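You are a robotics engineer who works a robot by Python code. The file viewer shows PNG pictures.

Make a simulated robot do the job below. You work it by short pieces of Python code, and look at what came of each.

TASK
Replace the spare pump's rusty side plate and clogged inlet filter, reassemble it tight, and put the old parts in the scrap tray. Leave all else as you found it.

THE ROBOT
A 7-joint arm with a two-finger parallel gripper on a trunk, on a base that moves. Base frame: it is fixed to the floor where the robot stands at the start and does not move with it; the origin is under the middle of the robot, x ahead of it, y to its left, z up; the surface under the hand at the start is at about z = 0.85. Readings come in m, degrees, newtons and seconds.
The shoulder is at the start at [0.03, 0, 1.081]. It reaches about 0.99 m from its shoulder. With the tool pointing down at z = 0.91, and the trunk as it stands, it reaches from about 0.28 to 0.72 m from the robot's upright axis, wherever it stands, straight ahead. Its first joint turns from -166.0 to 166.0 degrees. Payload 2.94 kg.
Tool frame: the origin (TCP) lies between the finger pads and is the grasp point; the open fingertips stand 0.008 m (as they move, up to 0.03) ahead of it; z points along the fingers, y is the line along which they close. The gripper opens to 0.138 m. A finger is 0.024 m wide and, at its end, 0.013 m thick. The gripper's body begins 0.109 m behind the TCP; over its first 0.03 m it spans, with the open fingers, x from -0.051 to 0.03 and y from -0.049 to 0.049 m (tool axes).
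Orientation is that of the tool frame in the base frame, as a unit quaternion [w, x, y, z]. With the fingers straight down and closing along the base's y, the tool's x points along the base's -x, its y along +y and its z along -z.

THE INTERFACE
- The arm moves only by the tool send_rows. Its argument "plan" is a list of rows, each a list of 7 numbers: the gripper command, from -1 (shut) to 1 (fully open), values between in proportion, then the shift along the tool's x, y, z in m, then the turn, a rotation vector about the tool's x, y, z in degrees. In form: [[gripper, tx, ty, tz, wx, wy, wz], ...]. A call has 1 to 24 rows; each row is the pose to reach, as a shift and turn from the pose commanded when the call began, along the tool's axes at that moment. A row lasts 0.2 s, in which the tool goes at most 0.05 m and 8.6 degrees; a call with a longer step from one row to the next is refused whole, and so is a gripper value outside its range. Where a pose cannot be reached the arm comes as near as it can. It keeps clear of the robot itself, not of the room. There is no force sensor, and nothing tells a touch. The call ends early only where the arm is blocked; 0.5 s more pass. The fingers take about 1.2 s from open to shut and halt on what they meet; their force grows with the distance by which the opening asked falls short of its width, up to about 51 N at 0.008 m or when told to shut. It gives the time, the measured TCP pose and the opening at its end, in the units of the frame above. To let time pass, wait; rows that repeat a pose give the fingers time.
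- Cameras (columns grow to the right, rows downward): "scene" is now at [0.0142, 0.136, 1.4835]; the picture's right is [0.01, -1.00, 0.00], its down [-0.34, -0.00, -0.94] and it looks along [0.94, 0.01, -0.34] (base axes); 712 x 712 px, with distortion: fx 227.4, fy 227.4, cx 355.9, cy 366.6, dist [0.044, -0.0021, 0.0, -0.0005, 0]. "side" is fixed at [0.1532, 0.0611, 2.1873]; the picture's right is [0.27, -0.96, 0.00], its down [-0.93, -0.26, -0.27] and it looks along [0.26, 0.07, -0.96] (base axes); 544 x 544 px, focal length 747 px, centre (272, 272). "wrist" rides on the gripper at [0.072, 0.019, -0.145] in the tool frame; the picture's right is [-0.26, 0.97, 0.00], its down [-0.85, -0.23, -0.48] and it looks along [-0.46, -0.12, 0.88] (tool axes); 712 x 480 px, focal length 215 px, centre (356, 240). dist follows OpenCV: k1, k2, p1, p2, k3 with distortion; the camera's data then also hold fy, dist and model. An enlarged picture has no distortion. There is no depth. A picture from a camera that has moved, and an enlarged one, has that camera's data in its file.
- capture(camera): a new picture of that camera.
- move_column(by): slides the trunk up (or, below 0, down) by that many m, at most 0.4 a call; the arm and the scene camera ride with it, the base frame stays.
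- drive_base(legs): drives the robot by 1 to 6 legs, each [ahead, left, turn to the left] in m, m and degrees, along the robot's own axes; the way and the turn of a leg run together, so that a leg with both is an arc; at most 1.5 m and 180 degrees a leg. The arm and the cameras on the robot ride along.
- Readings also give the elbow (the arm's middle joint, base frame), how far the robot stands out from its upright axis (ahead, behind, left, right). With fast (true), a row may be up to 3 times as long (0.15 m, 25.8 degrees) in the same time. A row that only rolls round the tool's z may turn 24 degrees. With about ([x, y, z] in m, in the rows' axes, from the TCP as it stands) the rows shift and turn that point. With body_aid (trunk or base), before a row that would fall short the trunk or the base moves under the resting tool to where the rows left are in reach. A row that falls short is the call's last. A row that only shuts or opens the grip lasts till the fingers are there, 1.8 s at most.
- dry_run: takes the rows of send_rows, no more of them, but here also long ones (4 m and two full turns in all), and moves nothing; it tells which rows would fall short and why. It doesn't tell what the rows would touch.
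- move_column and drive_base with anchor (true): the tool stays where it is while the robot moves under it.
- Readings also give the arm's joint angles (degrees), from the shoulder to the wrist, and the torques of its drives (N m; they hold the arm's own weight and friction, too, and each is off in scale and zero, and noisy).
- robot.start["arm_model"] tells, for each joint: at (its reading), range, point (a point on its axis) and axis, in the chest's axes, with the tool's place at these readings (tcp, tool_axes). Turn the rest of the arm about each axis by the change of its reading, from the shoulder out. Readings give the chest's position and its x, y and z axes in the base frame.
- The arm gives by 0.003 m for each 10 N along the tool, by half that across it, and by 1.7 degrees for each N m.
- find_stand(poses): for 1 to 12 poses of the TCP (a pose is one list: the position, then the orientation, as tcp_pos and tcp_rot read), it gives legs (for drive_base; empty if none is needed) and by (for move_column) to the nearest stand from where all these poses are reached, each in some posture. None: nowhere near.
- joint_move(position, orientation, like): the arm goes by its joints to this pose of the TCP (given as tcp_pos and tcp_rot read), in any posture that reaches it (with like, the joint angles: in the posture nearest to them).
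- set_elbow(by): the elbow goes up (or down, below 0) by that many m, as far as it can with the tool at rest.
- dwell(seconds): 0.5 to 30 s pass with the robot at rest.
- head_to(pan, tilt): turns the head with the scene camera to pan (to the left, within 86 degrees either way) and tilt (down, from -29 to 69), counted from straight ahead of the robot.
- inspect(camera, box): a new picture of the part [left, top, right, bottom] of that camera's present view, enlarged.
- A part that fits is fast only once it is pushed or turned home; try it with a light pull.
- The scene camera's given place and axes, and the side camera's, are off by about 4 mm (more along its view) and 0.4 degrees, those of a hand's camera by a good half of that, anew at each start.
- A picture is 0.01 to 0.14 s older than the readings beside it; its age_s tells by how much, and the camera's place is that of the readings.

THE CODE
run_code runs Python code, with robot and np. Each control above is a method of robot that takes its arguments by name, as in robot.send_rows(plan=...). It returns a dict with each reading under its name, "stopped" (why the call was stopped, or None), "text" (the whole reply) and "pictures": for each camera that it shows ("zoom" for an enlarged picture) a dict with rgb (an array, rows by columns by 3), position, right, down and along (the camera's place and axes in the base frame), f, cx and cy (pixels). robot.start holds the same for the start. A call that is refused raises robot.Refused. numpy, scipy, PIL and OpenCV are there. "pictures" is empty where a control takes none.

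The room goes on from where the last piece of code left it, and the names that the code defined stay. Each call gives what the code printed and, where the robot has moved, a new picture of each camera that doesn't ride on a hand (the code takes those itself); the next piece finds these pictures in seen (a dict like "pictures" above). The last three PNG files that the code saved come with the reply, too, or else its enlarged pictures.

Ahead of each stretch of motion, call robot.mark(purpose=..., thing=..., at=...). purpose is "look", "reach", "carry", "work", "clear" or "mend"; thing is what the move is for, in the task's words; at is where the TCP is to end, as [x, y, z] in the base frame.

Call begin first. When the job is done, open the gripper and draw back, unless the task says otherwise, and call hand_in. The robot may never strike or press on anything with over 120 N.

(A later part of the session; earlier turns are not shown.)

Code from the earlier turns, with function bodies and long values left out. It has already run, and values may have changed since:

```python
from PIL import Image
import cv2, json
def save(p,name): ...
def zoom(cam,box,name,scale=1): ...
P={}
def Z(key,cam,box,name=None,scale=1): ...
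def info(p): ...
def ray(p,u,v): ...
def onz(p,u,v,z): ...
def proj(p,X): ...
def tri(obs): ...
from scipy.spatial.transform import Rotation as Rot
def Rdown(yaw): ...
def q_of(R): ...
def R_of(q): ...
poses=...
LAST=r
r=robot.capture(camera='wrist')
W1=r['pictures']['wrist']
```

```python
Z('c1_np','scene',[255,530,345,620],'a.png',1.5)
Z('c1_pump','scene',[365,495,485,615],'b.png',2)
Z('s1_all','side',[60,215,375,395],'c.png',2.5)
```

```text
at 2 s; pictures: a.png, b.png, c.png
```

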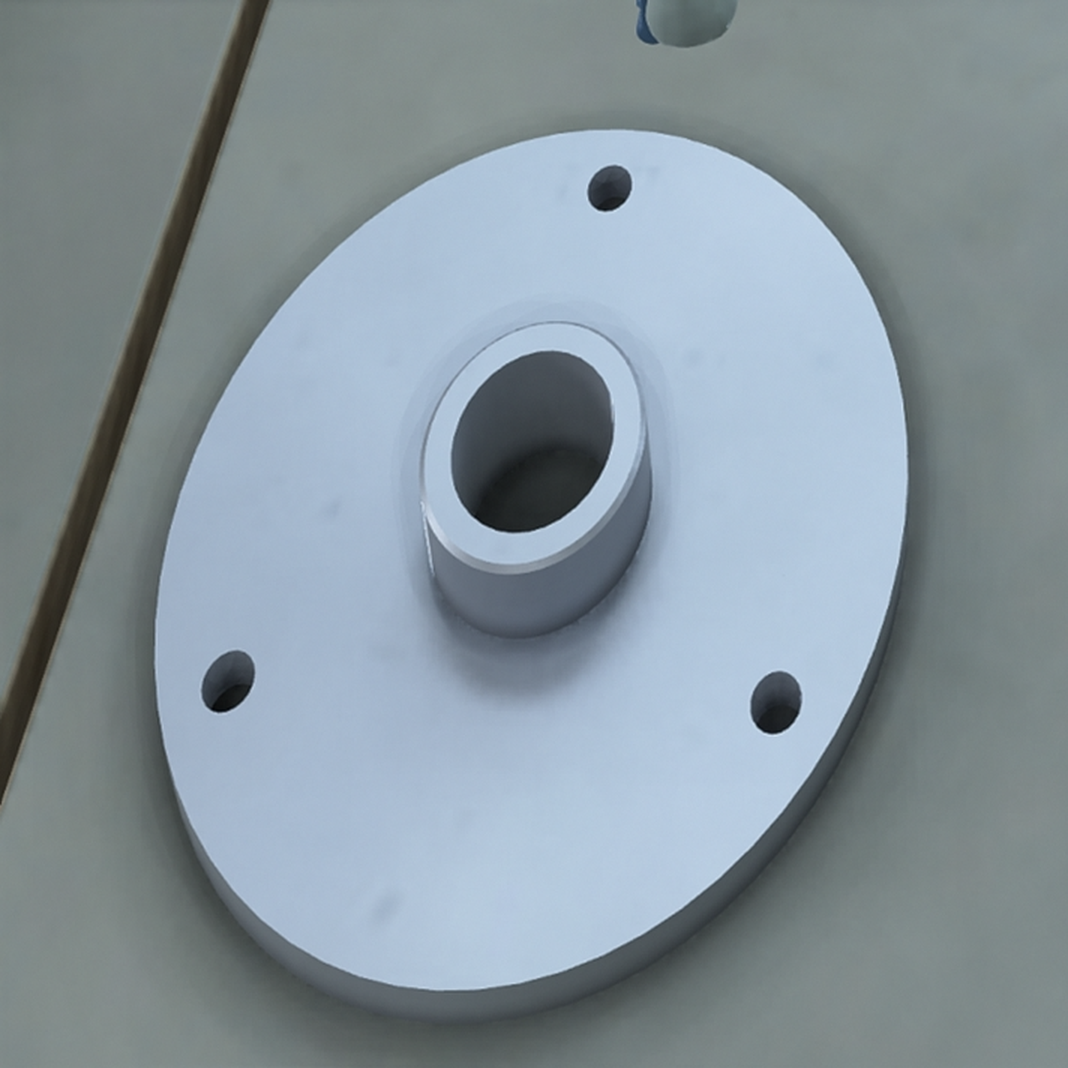

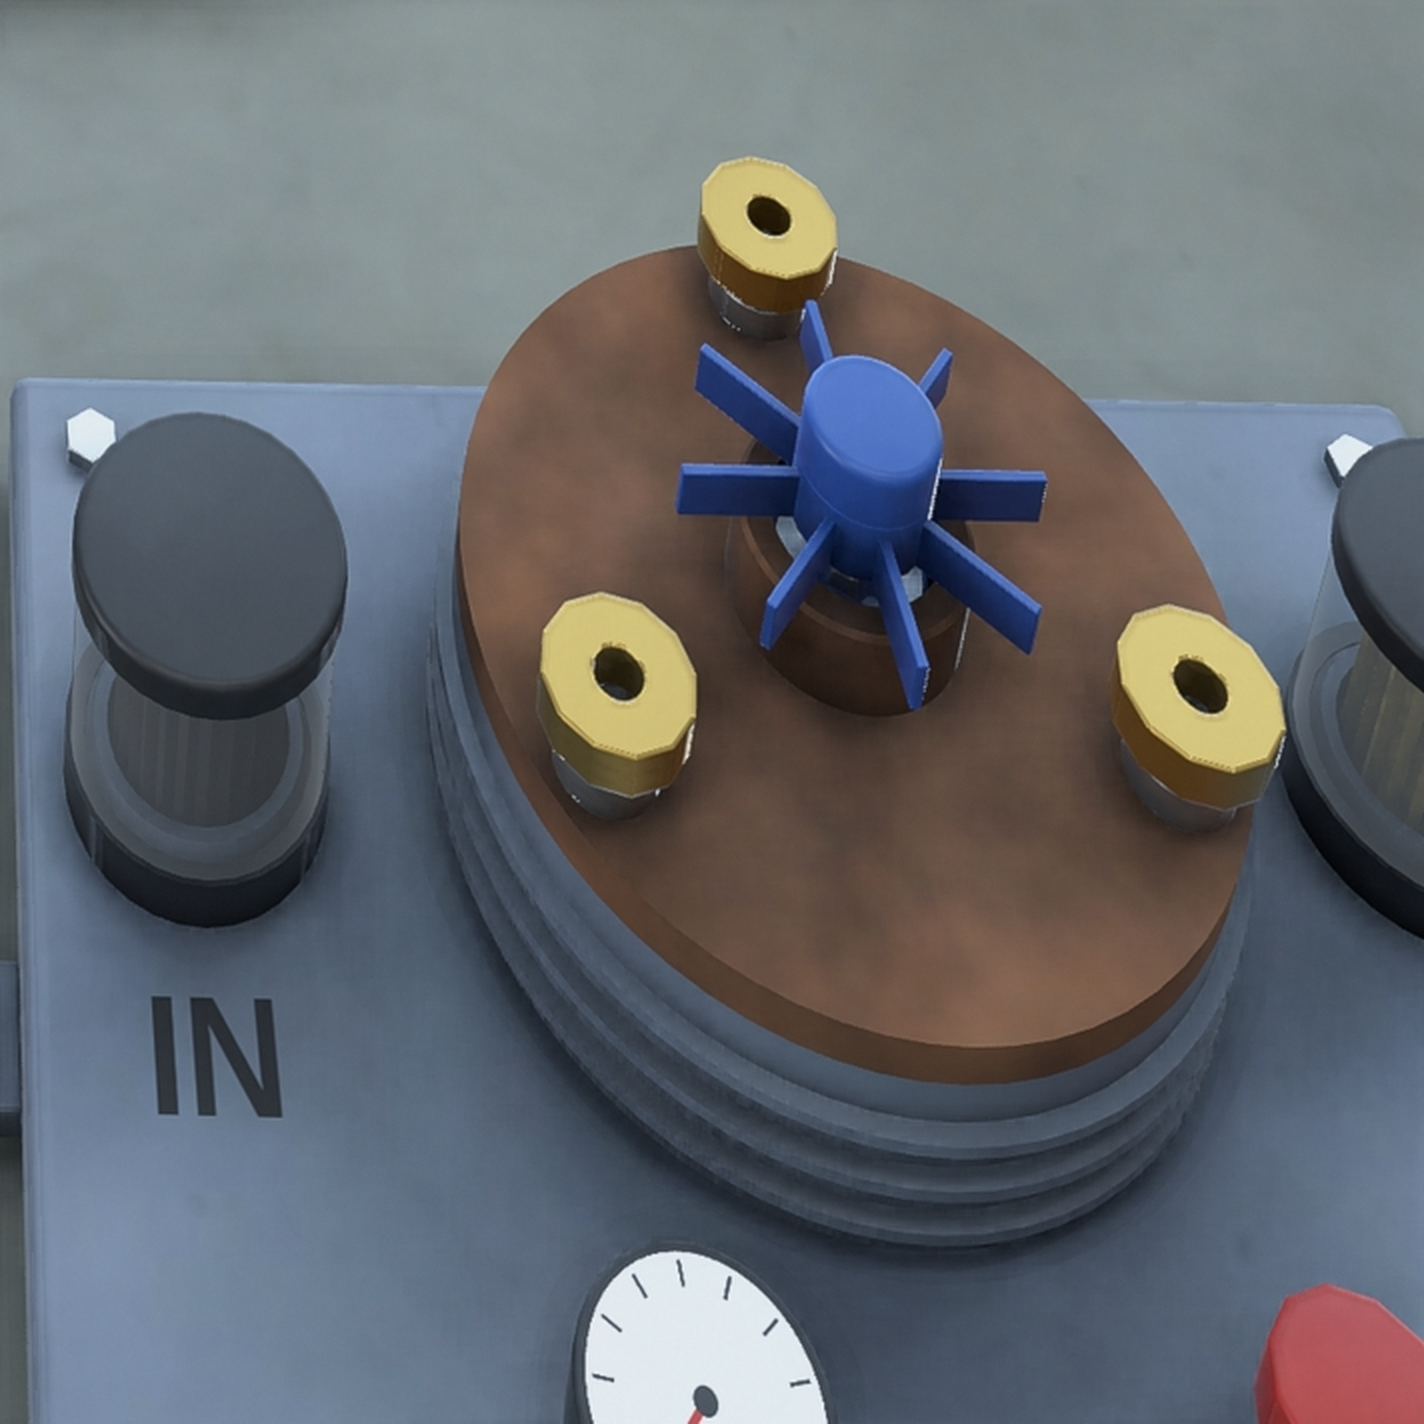

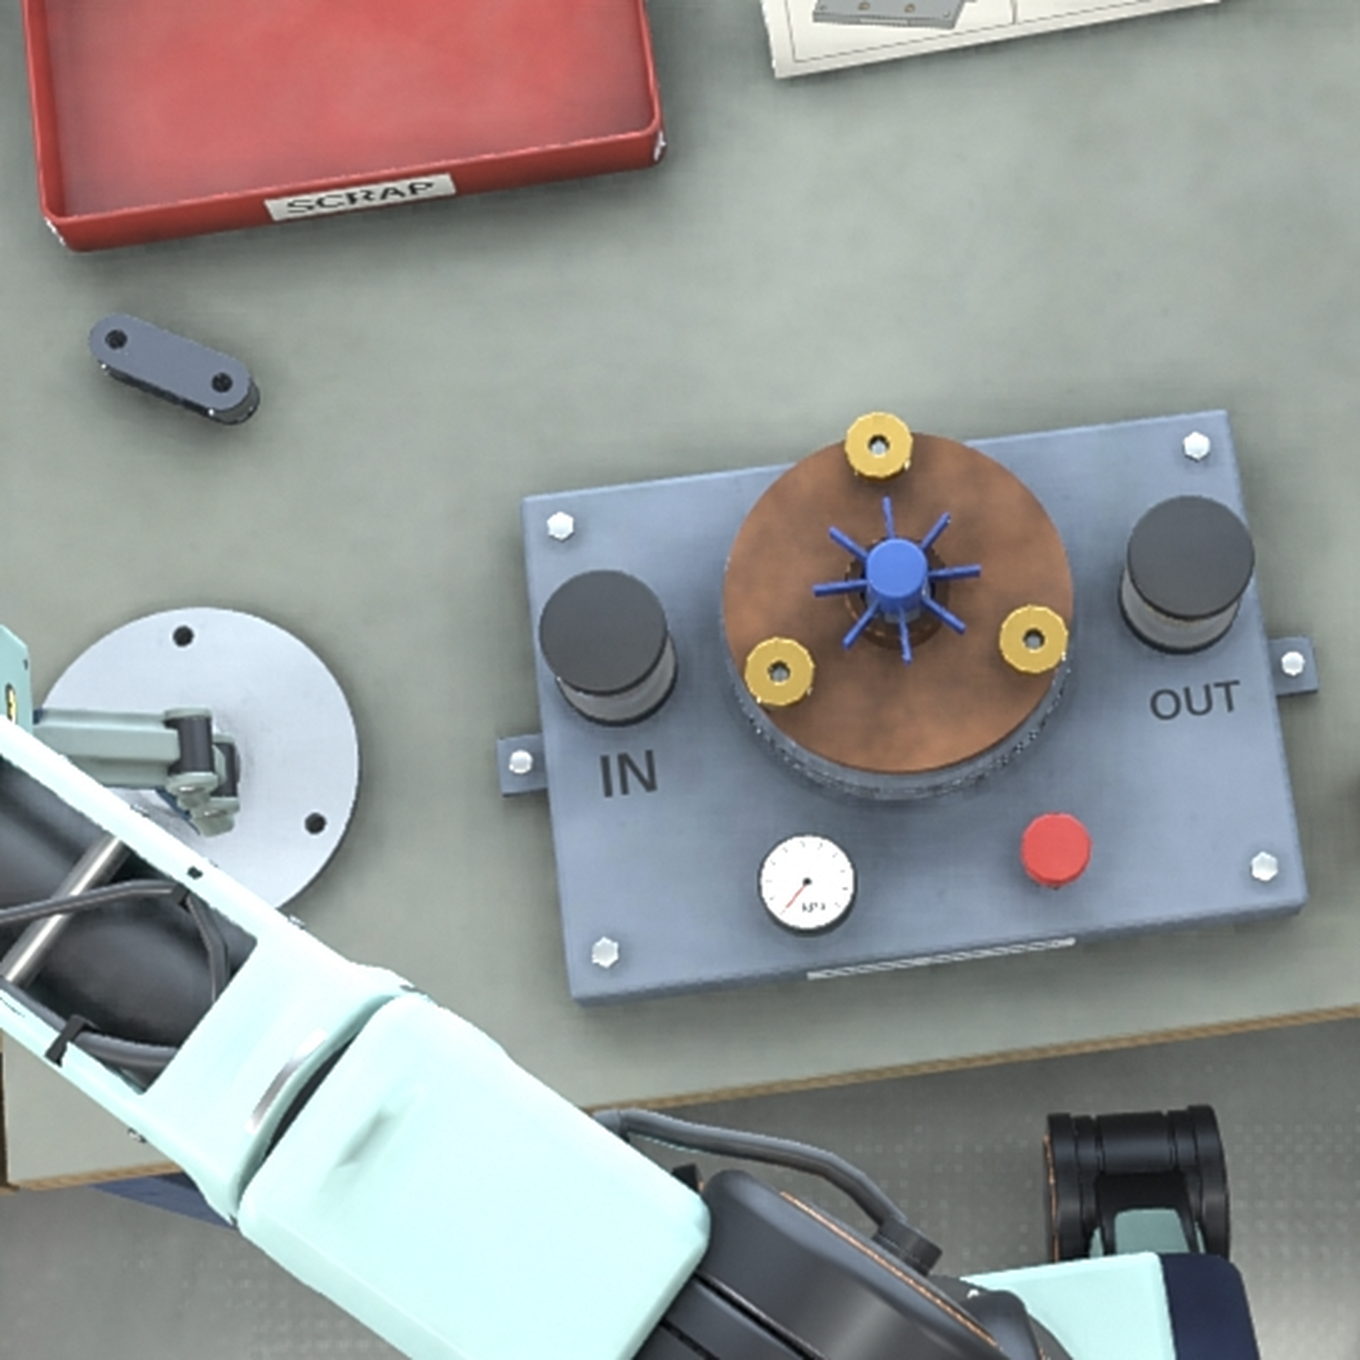

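```python
from scipy.optimize import least_squares
OBS=[]  # (pic key, station, landmark, u, v)
def add(key,st,sc,d):
    for n,(u,v) in d.items(): OBS.append((key,st,n,u/sc,v/sc))
add('s_pump','s',2,dict(A=(224,740),B=(865,658),C=(474,168),F=(518,478)))
add('c_pump','c0',1.5,dict(A=(339,553),B=(781,391),C=(434,164),F=(518,277)))
add('w_pump','w0',1.5,dict(A=(519,349),B=(297,497),C=(577,577),F=(454,531),G=(377,116),bBL=(875,270),bBR=(366,585)))
add('s_all','s',2,dict(bBL=(105,354),bBR=(886,256),bFR=(969,773),tL=(56,644),G=(408.5,792)))
add('c_all','c0',1.5,dict(bFL=(218,884),bFR=(944,544),G=(462,660),tL=(93,679)))
add('w_all','w0',2,dict(bFL=(528,326),bBL=(788,635),G=(376.5,507),tL=(716,427),n2=(871.5,273),n3=(1105.5,107),nH=(1037,263.5)))
add('c_np0','c0',1.4,dict(n1=(525,254),n2=(720,545),n3=(223,747),nH=(480,450)))
add('w1_np','w1',2,dict(n2=(646.5,368.5),n3=(1101.5,255),n1=(965,665),nH=(904,469),tL=(301,526),bBL=(315,942)))
add('w1_pump','w1',2,dict(bFL=(974,155),bFR=(106,403),G=(638,323.5),A=(706,667),B=(360,752),bBL=(1255,714),F=(538,857)))
add('c1_all','c1',2,dict(bFL=(189,1034),bFR=(1220,1062),G=(512,910),tL=(77,691)))
add('c1_np','c1',1.5,dict(n1=(609.5,188),n2=(776,702.5),n3=(228.5,681),nH=(533,441)))
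add('c1_pump','c1',2,dict(A=(619,672),B=(1200,686),C=(768,216),G=(705,1401),bBL=(91,434),F=(873,414)))
add('s1_all','s',2.5,dict(n1=(183,636),n2=(316,823),bFL=(604,952),bFR=(1264,866)))
LEVEL=[['A','B','C'],['bFL','bFR','bBL','bBR'],['n1','n2','n3']]
def camM(p):
    M=np.stack([p['right'],p['down'],p['along']],1); u,s,vt=np.linalg.svd(M); return u@vt
def corr(p,e,e2=None):
    M=camM(p); q=dict(p)
    if e2 is not None: e=e+e2
    pos=np.array(p['position'])+M@e[:3]; M2=M@Rot.from_rotvec(e[3:]).as_matrix()
    q['position']=pos; q['right'],q['down'],q['along']=M2[:,0],M2[:,1],M2[:,2]; return q
d2r=np.pi/180
SIG={'s':np.array([.004,.004,.007]+[.4*d2r]*3),'c':np.array([.004,.004,.007]+[.4*d2r]*3),'w':np.array([.0024,.0024,.004]+[.24*d2r]*3)}
SIGST=np.array([.0004]*3+[.08*d2r]*3)
def BA(verbose=True):
    global CAL,STN,LM
    names=sorted({o[2] for o in OBS}); sts=sorted({o[1] for o in OBS}-{'s'})
    X0=[tri([(P[k],u,v) for k,s,n,u,v in OBS if n==nm])[0] for nm in names]
    groups={}
    for k,s,n,u,v in OBS: groups.setdefault((k,s),[]).append((names.index(n),u,v))
    def unpack(x):
        cal={c:x[6*i:6*i+6]*SIG[c] for i,c in enumerate('scw')}
        st={s:x[18+6*i:24+6*i]*SIGST for i,s in enumerate(sts)}; st['s']=np.zeros(6)
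        return cal,st,x[18+6*len(sts):].reshape(-1,3)*1e-3
    def f(x,show=False):
        cal,st,X=unpack(x); res=[x[:18+6*len(sts)]]
        for (k,s),g in groups.items():
            g=np.array(g); q=corr(P[k],cal[s[0]],st[s]); e=(proj(q,X[g[:,0].astype(int)])-g[:,1:]); res.append(e.ravel()/0.7)
            if show and np.abs(e).max()>1.3: print(k,[(names[int(i)],ee.round(1).tolist()) for i,ee in zip(g[:,0],e) if np.abs(ee).max()>1.3])
        for L in LEVEL:
            z=np.array([X[names.index(n),2] for n in L if n in names]); res.append((z-z.mean())/0.0002)
        return np.concatenate(res)
    x0=np.concatenate([np.zeros(18+6*len(sts)),np.ravel(X0)*1e3])
    s=least_squares(f,x0,loss='soft_l1',f_scale=2.5); CAL,STN,X=unpack(s.x); LM=dict(zip(names,X))
    cov=np.linalg.inv(s.jac.T@s.jac); sd=np.sqrt(np.diag(cov))[18+6*len(sts):].reshape(-1,3)
    if verbose:
        f(s.x,True); print('cost',s.cost,len(s.fun)-len(s.x))
        for c in CAL: print(c,(CAL[c][:3]*1e3).round(1),(CAL[c][3:]/d2r).round(2))
        for c in sts: print(c,(STN[c][:3]*1e3).round(1),(STN[c][3:]/d2r).round(2))
        for n,sdd in zip(names,sd): print(n,LM[n].round(4),sdd.round(1))
BA()
```

```text
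cost 13.576821140041833 100
s [ 0.1 -1.5 -2.2] [-0.17 -0.04  0.17]
c [1.6 4.1 2.3] [-0.13  0.02 -0.28]
w [ 1.  -0.5 -4.2] [-0.01 -0.18 -0.05]
c0 [-0.   0.1  0.2] [ 0.01  0.   -0.03]
c1 [ 0.  -0.  -0.2] [-0.02 -0.    0.02]
w0 [-0.  -0.1 -0. ] [0.04 0.01 0.04]
w1 [ 0.   0.1 -0. ] [-0.04 -0.03 -0.04]
A [0.4175 0.191  0.9599] [3.4 2.  4.9]
B [0.4566 0.0985 0.96  ] [3.7 2.4 4.9]
C [0.5173 0.1785 0.96  ] [4.  2.3 4.9]
F [0.4642 0.1562 0.9834] [3.6 2.2 4.7]
G [0.3475 0.1613 0.9157] [3.  2.  5.1]
bBL [0.4696 0.3052 0.8845] [3.8 2.  5.4]
bBR [0.5747 0.0561 0.8845] [4.7 2.9 5.4]
bFL [0.3025 0.2346 0.8845] [2.7 1.8 5.4]
bFR [ 0.4076 -0.0142  0.8844] [3.5 3.  5.4]
n1 [0.3867 0.4504 0.8587] [3.4 2.3 5.6]
n2 [0.3249 0.3707 0.8587] [2.9 1.9 5.6]
n3 [0.287  0.4639 0.8587] [2.8 2.2 5.6]
nH [0.3326 0.4284 0.8784] [3.  2.1 5.5]
tL [0.3728 0.2958 0.8589] [3.2 1.9 5.6]
at 2 s; pictures: none, as the robot has not moved
```

```python
STOF={}
for k,s,*_ in OBS: STOF[k]=s
def cp(k):
    s=STOF.get(k,k.split('_')[0]); 
    if s[0]=='s': s='s'
    return corr(P[k],CAL[s[0]],STN.get(s,np.zeros(6)))
def circ(c,r,n=120,a0=0,a1=360):
    a=np.radians(np.linspace(a0,a1,n)); return np.stack([c[0]+r*np.cos(a),c[1]+r*np.sin(a),np.full(n,c[2])],1)
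def overlay(k,curves,name,sc=2,crop=None,pts=[]):
    q=cp(k); im=np.ascontiguousarray(cv2.resize(q['rgb'],None,fx=sc,fy=sc,interpolation=cv2.INTER_CUBIC))
    cols=[(255,0,0),(0,255,0),(0,255,255),(255,0,255),(255,255,0)]
    for i,c in enumerate(curves):
        uv=proj(q,c)*sc-0.5
        for u,v in uv:
            if abs(u)<1e4 and abs(v)<1e4: cv2.circle(im,(int(u*16),int(v*16)),14,cols[i%5],-1,cv2.LINE_AA,4)
    for X in pts:
        u,v=proj(q,X)[0]*sc; cv2.drawMarker(im,(int(u),int(v)),(255,0,0),cv2.MARKER_CROSS,14,1)
    if crop: im=im[crop[1]:crop[3],crop[0]:crop[2]]
    Image.fromarray(im).save(name)
def fitc(picks,x0,free=(0,1,2,3)):
    # picks: list of (key,scale,[(u,v),..]); x0=(cx,cy,z,r)
    x0=np.array(x0,float); qs=[(cp(k),sc,pp) for k,sc,pp in picks]
    def f(y):
        x=x0.copy(); x[list(free)]=y
        return np.array([(np.linalg.norm(onz(q,u/sc,v/sc,x[2])[:2]-x[:2])-x[3])*1e3 for q,sc,pp in qs for u,v in pp])
    s=least_squares(f,x0[list(free)],x_scale=1e-3); x=x0.copy(); x[list(free)]=s.x
    return x.round(4),np.abs(s.fun).max().round(2)
ctr=(LM['A']+LM['B']+LM['C'])/3; print('ctr',ctr,[ (np.linalg.norm(LM[n]-ctr).round(4),np.degrees(np.arctan2(*(LM[n]-ctr)[1::-1])).round(2)) for n in 'ABC'])
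nc=(LM['n1']+LM['n2']+LM['n3'])/3; print('nc',nc,[ (np.linalg.norm(LM[n]-nc).round(4),np.degrees(np.arctan2(*(LM[n]-nc)[1::-1])).round(2)) for n in ['n1','n2','n3']])
print('plate top',fitc([('c1_pump',2,[(460,520),(985,1047),(690,245),(1100,400),(600,867)]),('s_pump',2,[(82,560),(962,545),(525,990),(600,142)]),('c_pump',1.5,[(520,749),(530,185)])],[*ctr[:2],.937,.07]))
print('plate bot',fitc([('c1_pump',2,[(985,1084)]),('c_pump',1.5,[(520,784)])],[*ctr[:2],.93,.07],(2,)))
print('jar top',fitc([('c1_pump',2,[(195,413),(75,530),(346,570),(222,686)]),('s_all',2,[(158,408),(80,485),(235,485),(158,557)]),('w_pump',1.5,[(748,338),(668,272),(826,270),(746,205)])],[.42,.275,.95,.026]))
print('jar bot',fitc([('c1_pump',2,[(205,927),(66,770),(300,885),(100,872)]),('s_all',2,[(174,602),(249,525)]),('w_pump',1.5,[(738,113),(690,132),(790,135)])],[.42,.275,.88,.026]))
for z in [.945]:
    A=LM['A'];B=LM['B']
    print('nut r',fitc([('s_pump',2,[(137,738),(309,741),(218,657),(229,824)])],[*A[:2],A[2],.013],(3,)))
    print('nut bot',fitc([('c1_pump',2,[(628,796)]),('c_pump',1.5,[(335,649)])],[*A[:2],.948,.013],(2,)))
    print('sp',fitc([('c_pump',1.5,[(338,676),(300,655),(380,655)]),('w1_pump',2,[(795,625),(760,589)])],[*A[:2],.938,.01],(2,3)))
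    print('nut hole',fitc([('c1_pump',2,[(594,668),(644,676),(617,645),(622,700)])],[*A[:2],.96,.004],(3,)))
print('np hole',fitc([('w1_np',2,[(626,368),(667,368),(646,348.5),(646,389)])],[*LM['n2'],.004],(3,)))
print('np hub',fitc([('w1_np',2,[(809,468),(1001,468),(904,559)])],[*LM['nH'],.02],(3,)),fitc([('w1_np',2,[(833,468),(975,468),(904,536),(904,403)])],[*LM['nH'],.02],(3,)))
print('fan knob',fitc([('s_pump',2,[(441,485),(596,485)])],[*LM['F'][:2],.981,.012],(3,)))
for a,b,c in [((310,525),(376,378),(361,470))]:
    print('blade tip',tri([(cp('s_pump'),309/2,528/2),(cp('c_pump'),375/1.5,376/1.5),(cp('c1_pump'),682/2,467/2)]), tri([(cp('s_pump'),729/2,476/2),(cp('c_pump'),658/1.5,280/1.5),(cp('c1_pump'),1046/2,474/2)]))
```

```text
ctr [0.46381388 0.15598982 0.95998261] [(np.float64(0.058), np.float64(142.93)), (np.float64(0.058), np.float64(-97.13)), (np.float64(0.058), np.float64(22.87))]
nc [0.33285682 0.42832171 0.8586717 ] [(np.float64(0.0582), np.float64(22.29)), (np.float64(0.0582), np.float64(-97.83)), (np.float64(0.0581), np.float64(142.24))]
plate top (array([0.4635, 0.1555, 0.9376, 0.0704]), np.float64(2.03))
plate bot (array([0.4638, 0.156 , 0.927 , 0.07  ]), np.float64(0.05))
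jar top (array([0.4183, 0.2649, 0.9457, 0.0249]), np.float64(0.69))
jar bot (array([0.4177, 0.2645, 0.8812, 0.0249]), np.float64(0.72))
nut r (array([0.4175, 0.191 , 0.9599, 0.0133]), np.float64(0.14))
nut bot (array([0.4175, 0.191 , 0.9497, 0.013 ]), np.float64(0.14))
sp (array([0.4175, 0.191 , 0.9374, 0.0096]), np.float64(0.22))
nut hole (array([0.4175, 0.191 , 0.96  , 0.0044]), np.float64(0.18))
np hole (array([0.3249, 0.3707, 0.8587, 0.0045]), np.float64(0.22))
np hub (array([0.3326, 0.4284, 0.8784, 0.0206]), np.float64(0.34)) (array([0.3326, 0.4284, 0.8784, 0.0151]), np.float64(0.47))
fan knob (array([0.4642, 0.1562, 0.981 , 0.0119]), np.float64(0.06))
blade tip (array([0.45155984, 0.18648893, 0.96883689]), [0.1, 0.1, 0.1]) (array([0.47674834, 0.12564504, 0.96953767]), [0.3, 0.3, 0.1])
at 2 s; pictures: none, as the robot has not moved
```

```python
CMD={'p':np.array([0.2628,0.4181,1.1127]),'yaw':23.35,'g':1.0}
LOG=[]
def gw(w): return float(np.clip(2*w/0.138-1,-1,1))
def yaw_of(q):
    M=R_of(q).as_matrix(); return np.degrees(np.arctan2(M[1,1],M[0,1]))-90
def status(r,tag=''):
    p=np.array(r['tcp_pos']); e=(R_of(r['tcp_rot'])*Rdown(CMD['yaw']).inv()).as_rotvec(degrees=True)
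    LOG.append((tag,CMD['p'].copy(),CMD['yaw'],p,e,r['grip_width'],r['joint angles'],r['joint torques']))
    print(f"[{tag}] t={r['t']} tcp={p} err_mm={((p-CMD['p'])*1e3).round(1)} yaw={CMD['yaw']:.1f} rot_err={e.round(2)} w={r['grip_width']} stop={r['stopped']}\n    q={r['joint angles']} tau={r['joint torques']} chest={r['chest position']}")
def rows_from(samples):
    R0=Rdown(CMD['yaw']); out=[]
    for p,y,g in samples:
        t=R0.inv().apply(np.array(p)-CMD['p']); out.append([float(g),*map(float,t),0.0,0.0,float(-(y-CMD['yaw']))])
    return out
def send(samples,tag='',show=True):
    global LAST
    i=0
    while i<len(samples):
        ch=samples[i:i+24]
        r=robot.send_rows(plan=rows_from(ch)); LAST=r
        CMD.update(p=np.array(ch[-1][0],float),yaw=float(ch[-1][1]),g=float(ch[-1][2])); i+=24
        if r['stopped']: status(r,tag); print(r['text']); raise RuntimeError('stopped')
    if show: status(r,tag)
    return r
def plan(wps,rad=0.03,acc=0.55):
    # wps: list of dict(p,yaw,g,v); rounded polyline in (x,y,z,yaw), sampled each 0.2 s
    K=0.046/8.0
    Q=[np.array([*CMD['p'],CMD['yaw']*K,CMD['g']])]; V=[]
    for w in wps:
        q=Q[-1].copy()
        if 'p' in w: q[:3]=w['p']
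        if 'yaw' in w: q[3]=w['yaw']*K
        if 'g' in w: q[4]=w['g']
        Q.append(q); V.append(w.get('v',0.23))
    def dist(a,b): return max(np.linalg.norm(a[:3]-b[:3]),abs(a[3]-b[3]),1e-6)
    pts=[Q[0]]; vs=[V[0]]; n=len(Q)
    for i in range(1,n):
        a,b=Q[i-1],Q[i]; L=dist(a,b)
        if i<n-1:
            c=Q[i+1]; L2=dist(b,c); rr=min(wps[i-1].get('r',rad),L*0.5,L2*0.5); s=b+(a-b)*rr/L; e=b+(c-b)*rr/L2
        else: s=b
        st=pts[-1]; m=max(2,int(dist(st,s)/0.0005))
        for t in np.linspace(0,1,m+1)[1:]: pts.append(st+(s-st)*t); vs.append(V[i-1])
        if i<n-1 and rr>0:
            for t in np.linspace(0,1,max(3,int(rr/0.0005)))[1:]: pts.append((1-t)**2*s+2*t*(1-t)*b+t*t*e); vs.append(V[i-1]*(1-t)+V[i]*t)
    pts=np.array(pts); v=np.array(vs,float); ds=np.array([dist(a,b) for a,b in zip(pts[:-1],pts[1:])])
    v[0]=min(v[0],0.03); v[-1]=min(v[-1],0.02)
    for i in range(1,len(v)): v[i]=min(v[i],np.sqrt(v[i-1]**2+2*acc*ds[i-1]))
    for i in range(len(v)-2,-1,-1): v[i]=min(v[i],np.sqrt(v[i+1]**2+2*acc*ds[i]))
    T=np.concatenate([[0],np.cumsum(ds/(0.5*(v[:-1]+v[1:])))]); N=max(1,int(np.ceil(T[-1]/0.2)))
    out=[]
    for t in np.linspace(0,T[-1],N+1)[1:]:
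        q=np.array([np.interp(t,T,pts[:,j]) for j in range(5)]); out.append((q[:3],q[3]/K,q[4]))
    return out
def go(wps,tag='',**k): return send(plan(wps,**k),tag)
def grip(g,tag='grip'): return send([(CMD['p'],CMD['yaw'],g)],tag)
tgt=[0.4642,0.1562,1.045]
pl=plan([dict(p=[0.4642-0.03,0.1562+0.04,1.10],yaw=-17,g=gw(0.044)),dict(p=tgt,yaw=-22)],rad=0.05)
print(len(pl)); print(robot.dry_run(plan=rows_from(pl))['text'])
```

```text
10
every row is in reach
at 2 s; pictures: scene, side
```

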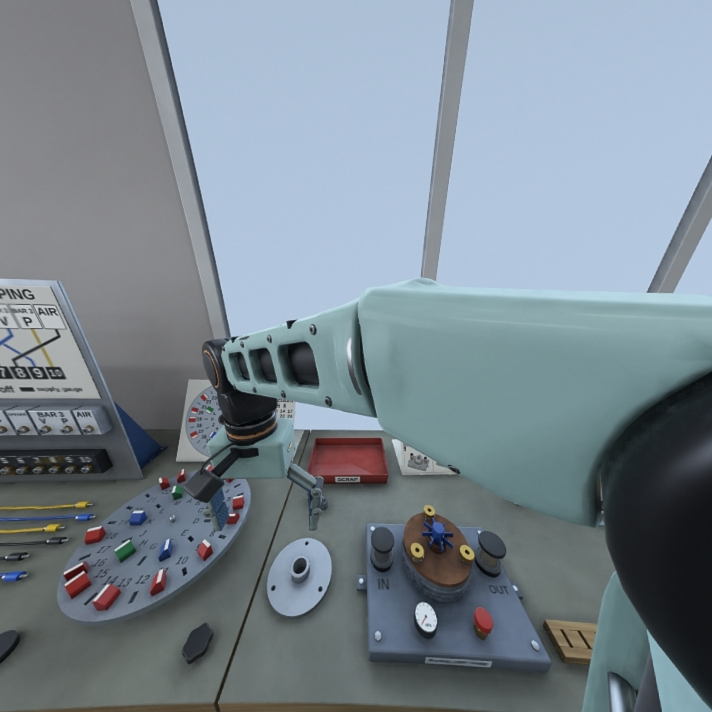

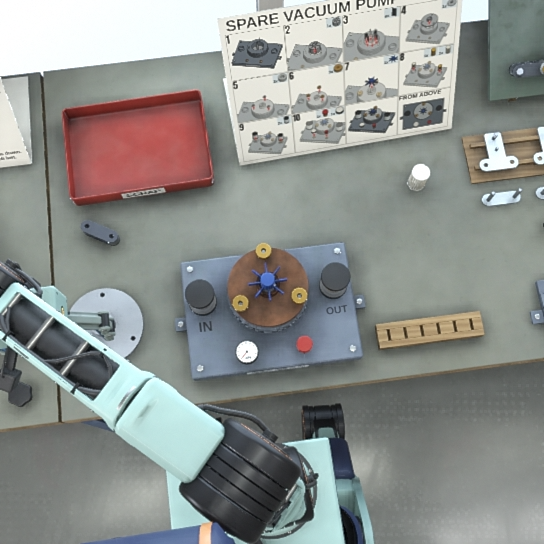

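```python
robot.mark(purpose='reach',thing='fan',at=[0.4642,0.1562,1.001])
send(pl,'above fan')
def WZ(key,box,name,sc=2):
    p=Z(key,'wrist',box,name,sc); p['tcp']=(LAST['tcp_pos'],LAST['tcp_rot'],LAST['grip_width']); return p
WZ('w2_all',[150,60,560,336],'a.png')
WZ('w2_z',[270,150,450,271],'b.png')
Z('c2_pump','scene',[385,470,495,580],'c.png',1.5)
print(info(P['w2_all']),info(P['c2_pump']))
```

```text
[above fan] t=5.4 tcp=[0.4639 0.1553 1.0435] err_mm=[-0.3 -0.9 -1.5] yaw=-22.0 rot_err=[-0.05  0.36 -0.01] w=0.0434 stop=None
    q=[-16.9, -3.6, -23.1, 120.0, -1.5, 63.7, 39.8] tau=[-0.84, -6.75, 0.36, -7.08, -0.04, -0.1, 0.04] chest=[0.1119, 0.0499, 1.081]
{'position': [0.4079, 0.2009, 1.1897], 'right': [0.6047, 0.7965, -0.0046], 'down': [0.7028, -0.5309, 0.4734], 'along': [0.3747, -0.2895, -0.8808], 'f': 373.9, 'cx': 357.7, 'cy': 312.9, 'age_s': 0.032, 'tcp': ([0.4639, 0.1553, 1.0435], [-0.003, 0.191, 0.982, -0.001], 0.0434)} {'position': [0.0707, 0.1798, 1.4835], 'right': [0.4043, -0.9146, 0.0], 'down': [-0.3135, -0.1386, -0.9394], 'along': [0.8592, 0.3798, -0.3428], 'f': 1501.6, 'cx': -186.3, 'cy': -658.6, 'age_s': 0.044, 'tcp': (None, None)}
at 5 s; pictures: scene, side, a.png, b.png, c.png
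```

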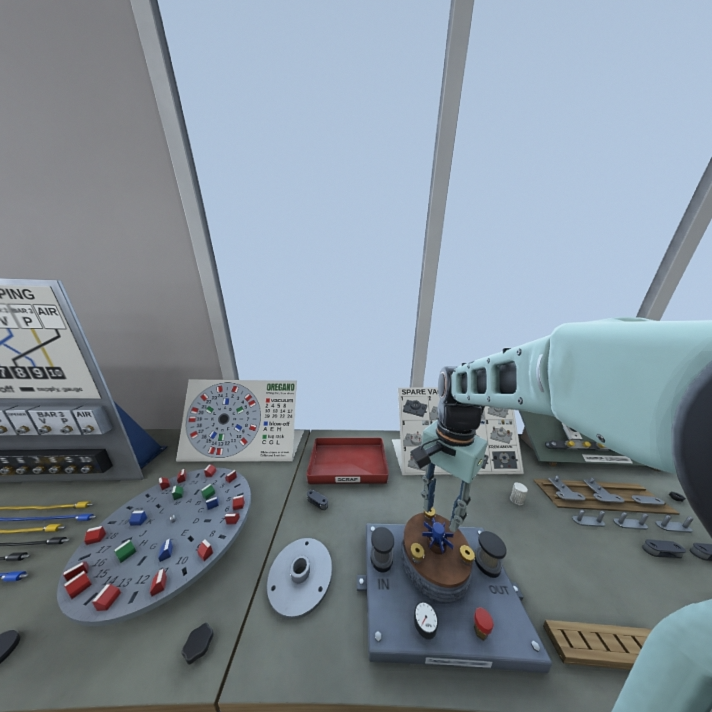

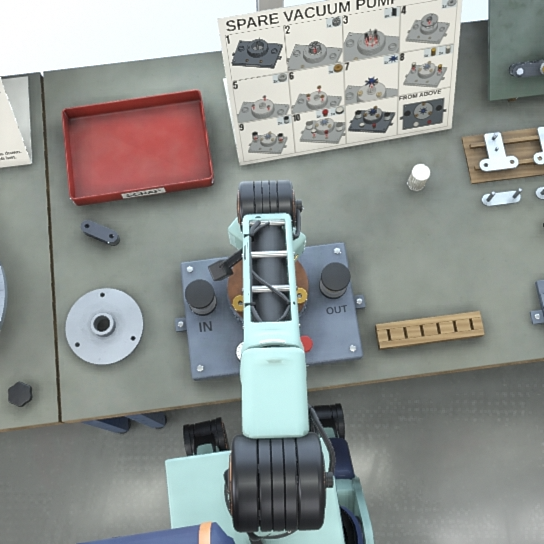

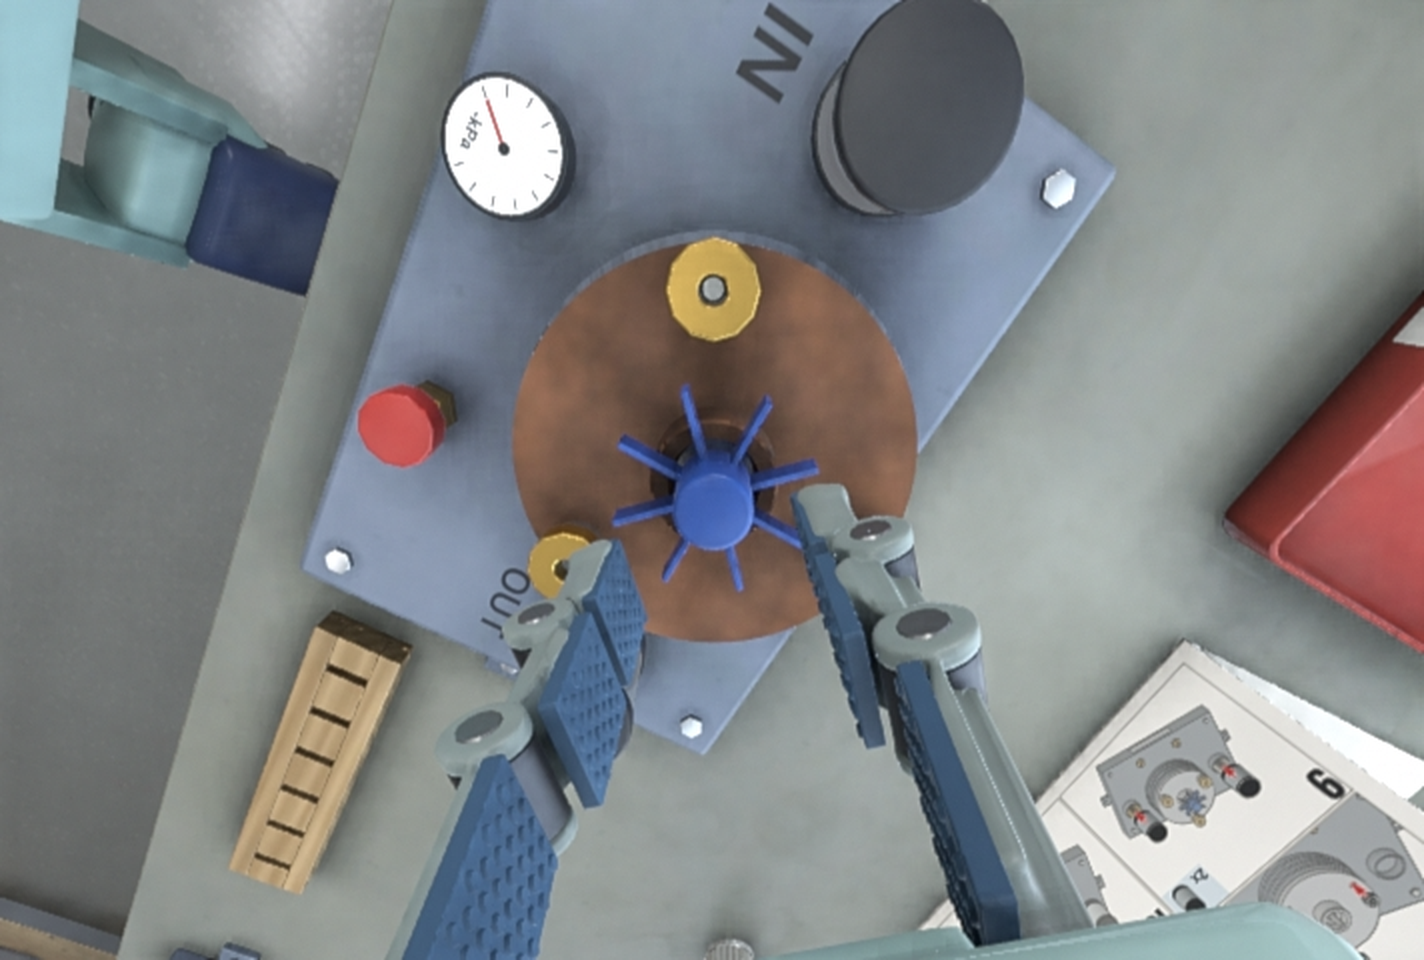

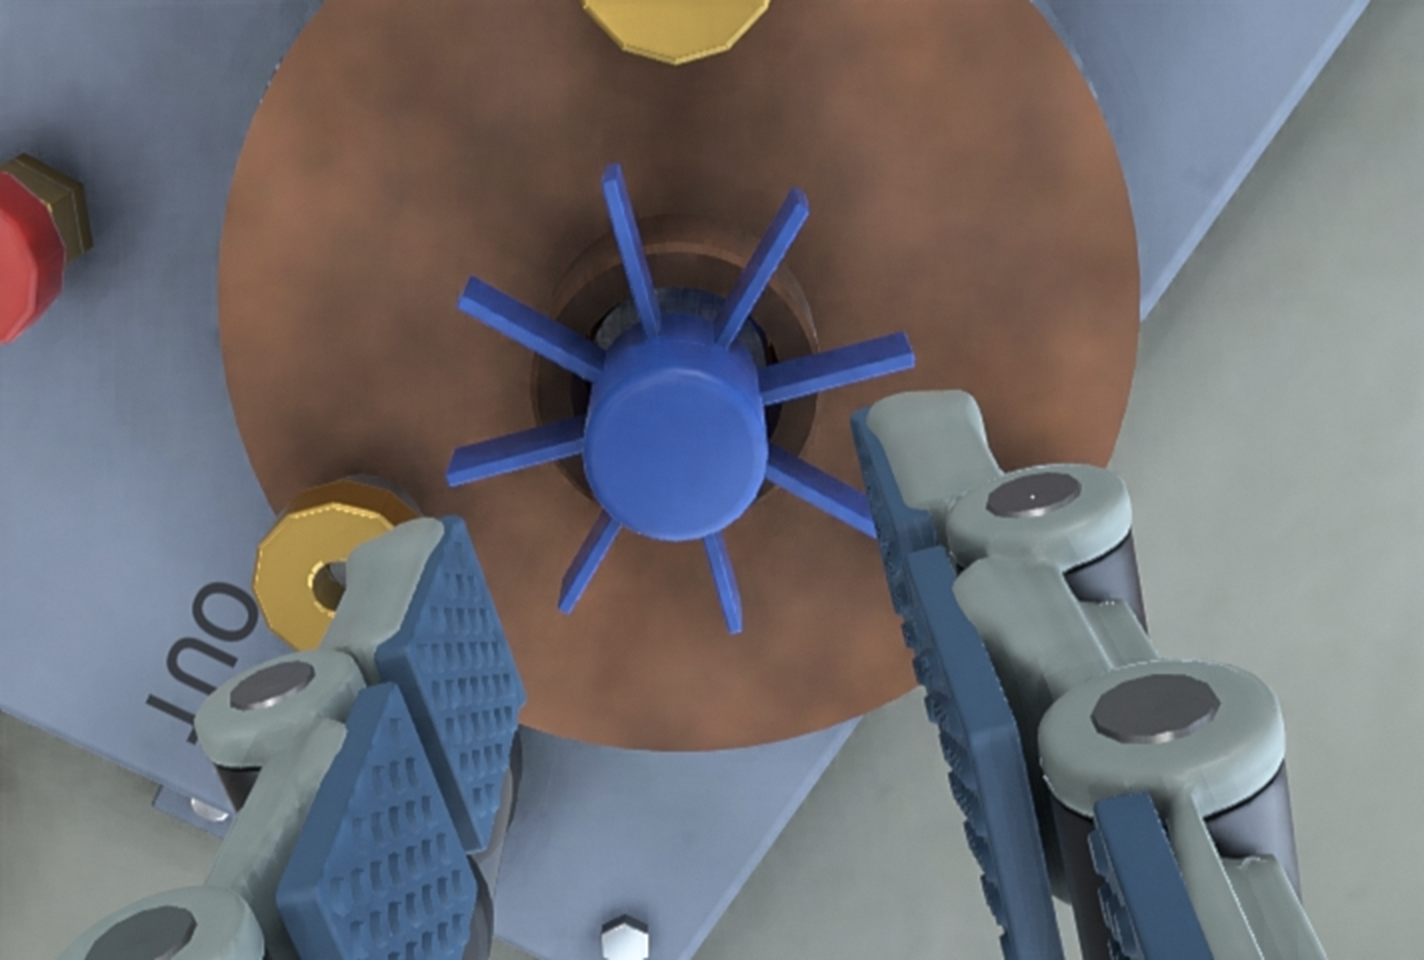

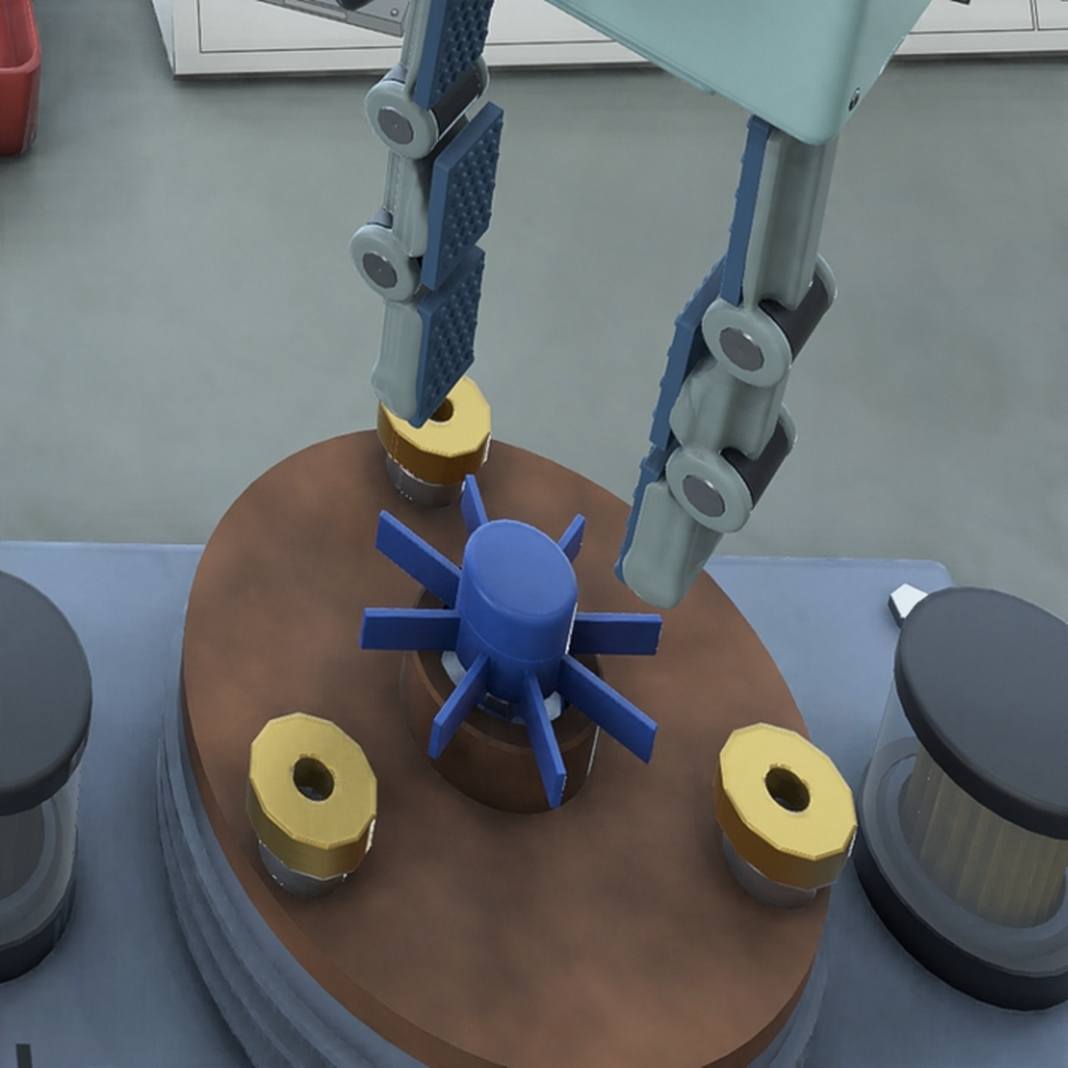

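```python
def add(key,st,sc,d):
    STOF[key]=st
    for n,(u,v) in d.items(): OBS.append((key,st,n,u/sc,v/sc))
add('w2_all','w2',2,dict(G=(503.5,149),A=(714,289),bBL=(1058,188),bFR=(338,561),bBR=(691,727)))
add('w2_z','w2',2,dict(F=(675,456),bBR=(625,943)))
add('c2_pump','c2',1.5,dict(A=(314,778),B=(787,788),F=(520,569)))
BA()
def totool(X,t): return R_of(t[1]).inv().apply(np.array(X)-np.array(t[0]))
t=P['w2_z']['tcp']
for nm,a,b in [('+y near',(851,415),(419,426)),('-y near',(461,519),(615,570))]:
    X,e=tri([(cp('w2_z'),a[0]/2,a[1]/2),(cp('c2_pump'),b[0]/1.5,b[1]/1.5)]); print(nm,totool(X,t).round(4),e)
def on_tool_plane(k,u,v,axis,val):
    q=cp(k); t=P[k]['tcp']; o,d=ray(q,u,v); o=totool(o,t); d=R_of(t[1]).inv().apply(d); return o+d*(val-o[axis])/d[axis]
print(on_tool_plane('w2_z',461/2,519/2,1,-0.0217),on_tool_plane('w2_z',526/2,700/2,1,-0.0217),on_tool_plane('w2_z',851/2,415/2,0,0.012))
for u,v in [(419,426),(474,362),(430,308),(484,250)]:
    q=cp('c2_pump'); o,d=ray(q,u/1.5,v/1.5); o=totool(o,t); d=R_of(t[1]).inv().apply(d); print((o+d*(0.0217-o[1])/d[1]).round(4))
```

```text
cost 16.599140400353726 120
s [-0.1 -1.3 -3.6] [-0.14  0.    0.13]
c [1.7 4.1 2.3] [-0.13  0.05 -0.32]
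w [ 1.  -0.4 -3.5] [-0.01 -0.21 -0.05]
c0 [-0.   0.   0.2] [ 0.03  0.   -0.03]
c1 [ 0.1 -0.  -0.1] [-0.01 -0.01  0.01]
c2 [-0.   0.  -0.1] [-0.02  0.    0.01]
w0 [ 0.  -0.1 -0. ] [0.02 0.02 0.03]
w1 [ 0.   0.1 -0. ] [-0.04 -0.02 -0.05]
w2 [-0. -0.  0.] [ 0.03 -0.02  0.02]
A [0.4184 0.1905 0.959 ] [1.8 1.4 3.4]
B [0.4576 0.0978 0.9591] [1.9 1.4 3.4]
C [0.5184 0.178  0.959 ] [2.1 1.6 3.4]
F [0.4651 0.1557 0.9825] [1.9 1.4 3.4]
G [0.3483 0.1607 0.9145] [1.6 1.3 3.5]
bBL [0.4705 0.3048 0.8834] [2.1 1.6 3.6]
bBR [0.5761 0.0553 0.8834] [2.4 1.8 3.6]
bFL [0.3032 0.2341 0.8834] [1.5 1.3 3.6]
bFR [ 0.4086 -0.0152  0.8833] [1.8 1.5 3.6]
n1 [0.3875 0.4503 0.8574] [2.1 1.9 3.8]
n2 [0.3257 0.3705 0.8574] [1.8 1.6 3.8]
n3 [0.2876 0.4638 0.8574] [1.8 1.8 3.8]
nH [0.3334 0.4282 0.8771] [1.9 1.8 3.8]
tL [0.3736 0.2954 0.8577] [1.8 1.5 3.7]
+y near [0.0093 0.0238 0.029 ] [0.0, 0.0]
-y near [ 0.0088 -0.021   0.0292] [0.0, 0.0]
[ 0.00773582 -0.0217      0.03223958] [-0.01651124 -0.0217      0.03232572] [0.012      0.02373233 0.02117205]
[0.0143 0.0217 0.0226]
[-0.0101  0.0217  0.0244]
[ 0.018   0.0217 -0.015 ]
[-0.0055  0.0217 -0.0127]
at 5 s; pictures: none, as the robot has not moved
```

```python
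TOBS=[] # key, station, group, sx, sy, u, v, tcp
def addt(key,st,sc,grp,t,d):
    STOF[key]=st
    for (sx,sy),(u,v) in d.items(): TOBS.append((key,st,grp,sx,sy,u/sc,v/sc,t))
addt('w2_z','w2',2,'o43',t,{(1,1):(851,415),(1,-1):(461,519),(-1,-1):(526,700)})
addt('c2_pump','c2',1.5,'o43',t,{(1,1):(419,426),(1,-1):(615,570),(-1,1):(474,362)})
def BA(verbose=True):
    global CAL,STN,LM,TL
    names=sorted({o[2] for o in OBS}); sts=sorted(({o[1] for o in OBS}|{o[1] for o in TOBS})-{'s'}); tg=sorted({o[2] for o in TOBS})
    X0=[LM[nm] if nm in LM else tri([(P[k],u,v) for k,s,n,u,v in OBS if n==nm])[0] for nm in names]
    groups={}
    for k,s,n,u,v in OBS: groups.setdefault((k,s),[]).append((names.index(n),u,v))
    groups={k:np.array(g) for k,g in groups.items()}
    n0=18+6*len(sts); n1=n0+3*len(names)
    def unpack(x):
        cal={c:x[6*i:6*i+6]*SIG[c] for i,c in enumerate('scw')}
        st={s:x[18+6*i:24+6*i]*SIGST for i,s in enumerate(sts)}; st['s']=np.zeros(6)
        return cal,st,x[n0:n1].reshape(-1,3)*1e-3,x[n1:].reshape(-1,3)*1e-3
    def f(x,show=False):
        cal,st,X,T=unpack(x); res=[x[:n0]]
        for (k,s),g in groups.items():
            q=corr(P[k],cal[s[0]],st[s]); e=(proj(q,X[g[:,0].astype(int)])-g[:,1:]); res.append(e.ravel()/0.7)
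            if show and np.abs(e).max()>1.5: print(k,[(names[int(i)],ee.round(1).tolist()) for i,ee in zip(g[:,0],e) if np.abs(ee).max()>1.5])
        for k,s,g,sx,sy,u,v,t in TOBS:
            q=corr(P[k],cal[s[0]],None if s[0]=='w' else st[s]); Xw=np.array(t[0])+R_of(t[1]).apply(T[tg.index(g)]*[sx,sy,1]); e=proj(q,Xw)[0]-[u,v]; res.append(e/2.0)
            if show: print('  tool',k,sx,sy,e.round(1))
        for L in LEVEL:
            z=np.array([X[names.index(n),2] for n in L if n in names]); res.append((z-z.mean())/0.0002)
        return np.concatenate(res)
    x0=np.concatenate([np.zeros(n0),np.ravel(X0)*1e3,np.tile([11,22,29.],len(tg))])
    s=least_squares(f,x0,loss='soft_l1',f_scale=2.5); CAL,STN,X,T=unpack(s.x); LM=dict(zip(names,X)); TL=dict(zip(tg,T))
    cov=np.linalg.inv(s.jac.T@s.jac); sd=np.sqrt(np.diag(cov))[n0:n1].reshape(-1,3)
    if verbose:
        f(s.x,True); print('cost',s.cost,len(s.fun)-len(s.x),{k:v.round(4) for k,v in TL.items()})
        for c in CAL: print(c,(CAL[c][:3]*1e3).round(1),(CAL[c][3:]/d2r).round(2))
        for c in sts[-4:]: print(c,(STN[c][:3]*1e3).round(1),(STN[c][3:]/d2r).round(2))
        for n,sdd in zip(names,sd): print(n,LM[n].round(4),sdd.round(1))
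BA()
```

```text
tool w2_z 1 1 [-0.4  0.9]
  tool w2_z 1 -1 [-0.4 -1. ]
  tool w2_z -1 -1 [-0.6 -1.1]
  tool c2_pump 1 1 [0.6 0.1]
  tool c2_pump 1 -1 [-0.7  0.3]
  tool c2_pump -1 1 [-0.4 -1.8]
cost 19.562793439228706 129 {'o43': array([0.0118, 0.0222, 0.026 ])}
s [-0.4 -0.3 -0.3] [-0.19 -0.01  0.08]
c [1.9 3.7 1.3] [-0.15  0.01 -0.34]
w [-1.1 -1.1 -6.1] [ 0.   -0.19 -0.11]
c2 [-0.1  0.  -0.1] [-0.03  0.    0.02]
w0 [0.1 0.1 0.1] [-0.02  0.05  0.02]
w1 [ 0.2  0.  -0.1] [-0.03 -0.   -0.05]
w2 [-0.1  0.  -0.1] [ 0.02 -0.03  0.01]
A [0.4154 0.19   0.9628] [0.9 0.3 3. ]
B [0.4544 0.0979 0.9629] [0.9 0.4 3. ]
C [0.5147 0.1777 0.9629] [1.  0.4 3. ]
F [0.4618 0.1554 0.9862] [0.9 0.3 3. ]
G [0.3457 0.1602 0.9186] [0.8 0.4 3. ]
bBL [0.467  0.3036 0.8876] [1.  0.4 3.1]
bBR [0.5721 0.0558 0.8876] [1.3 0.7 3.1]
bFL [0.3008 0.2332 0.8876] [0.8 0.4 3.1]
bFR [ 0.4058 -0.0145  0.8876] [1.  0.7 3.1]
n1 [0.3842 0.448  0.862 ] [1.1 0.7 3.2]
n2 [0.3229 0.3687 0.862 ] [1.  0.5 3.2]
n3 [0.285  0.4613 0.862 ] [1.  0.7 3.2]
nH [0.3305 0.4261 0.8816] [1.  0.6 3.2]
tL [0.3706 0.2942 0.8622] [1.  0.4 3.2]
at 5 s; pictures: none, as the robot has not moved
```

```python
BIAS=np.array([-0.3,-0.8,-1.3])*1e-3
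def T(x,y,z): return np.array([x,y,z])-BIAS
go([dict(p=T(0.4620,0.1554,1.02),v=0.1),dict(p=T(0.4620,0.1554,1.0015),v=0.06)],'at fan',rad=0.008)
WZ('w3_z',[270,150,450,271],'a.png')
Z('c3_pump','scene',[405,495,475,565],'b.png',1.5)
```

```text
[at fan] t=6.6 tcp=[0.4616 0.1559 1.002 ] err_mm=[-0.7 -0.3 -0.8] yaw=-22.0 rot_err=[-0.18  0.27 -0.01] w=0.0434 stop=None
    q=[-16.5, -0.9, -23.2, 124.8, -0.4, 56.3, 38.7] tau=[-0.32, -7.48, 0.02, -6.74, 0.01, 0.02, 0.03] chest=[0.1121, 0.05, 1.081]
at 7 s; pictures: scene, side, a.png, b.png
```

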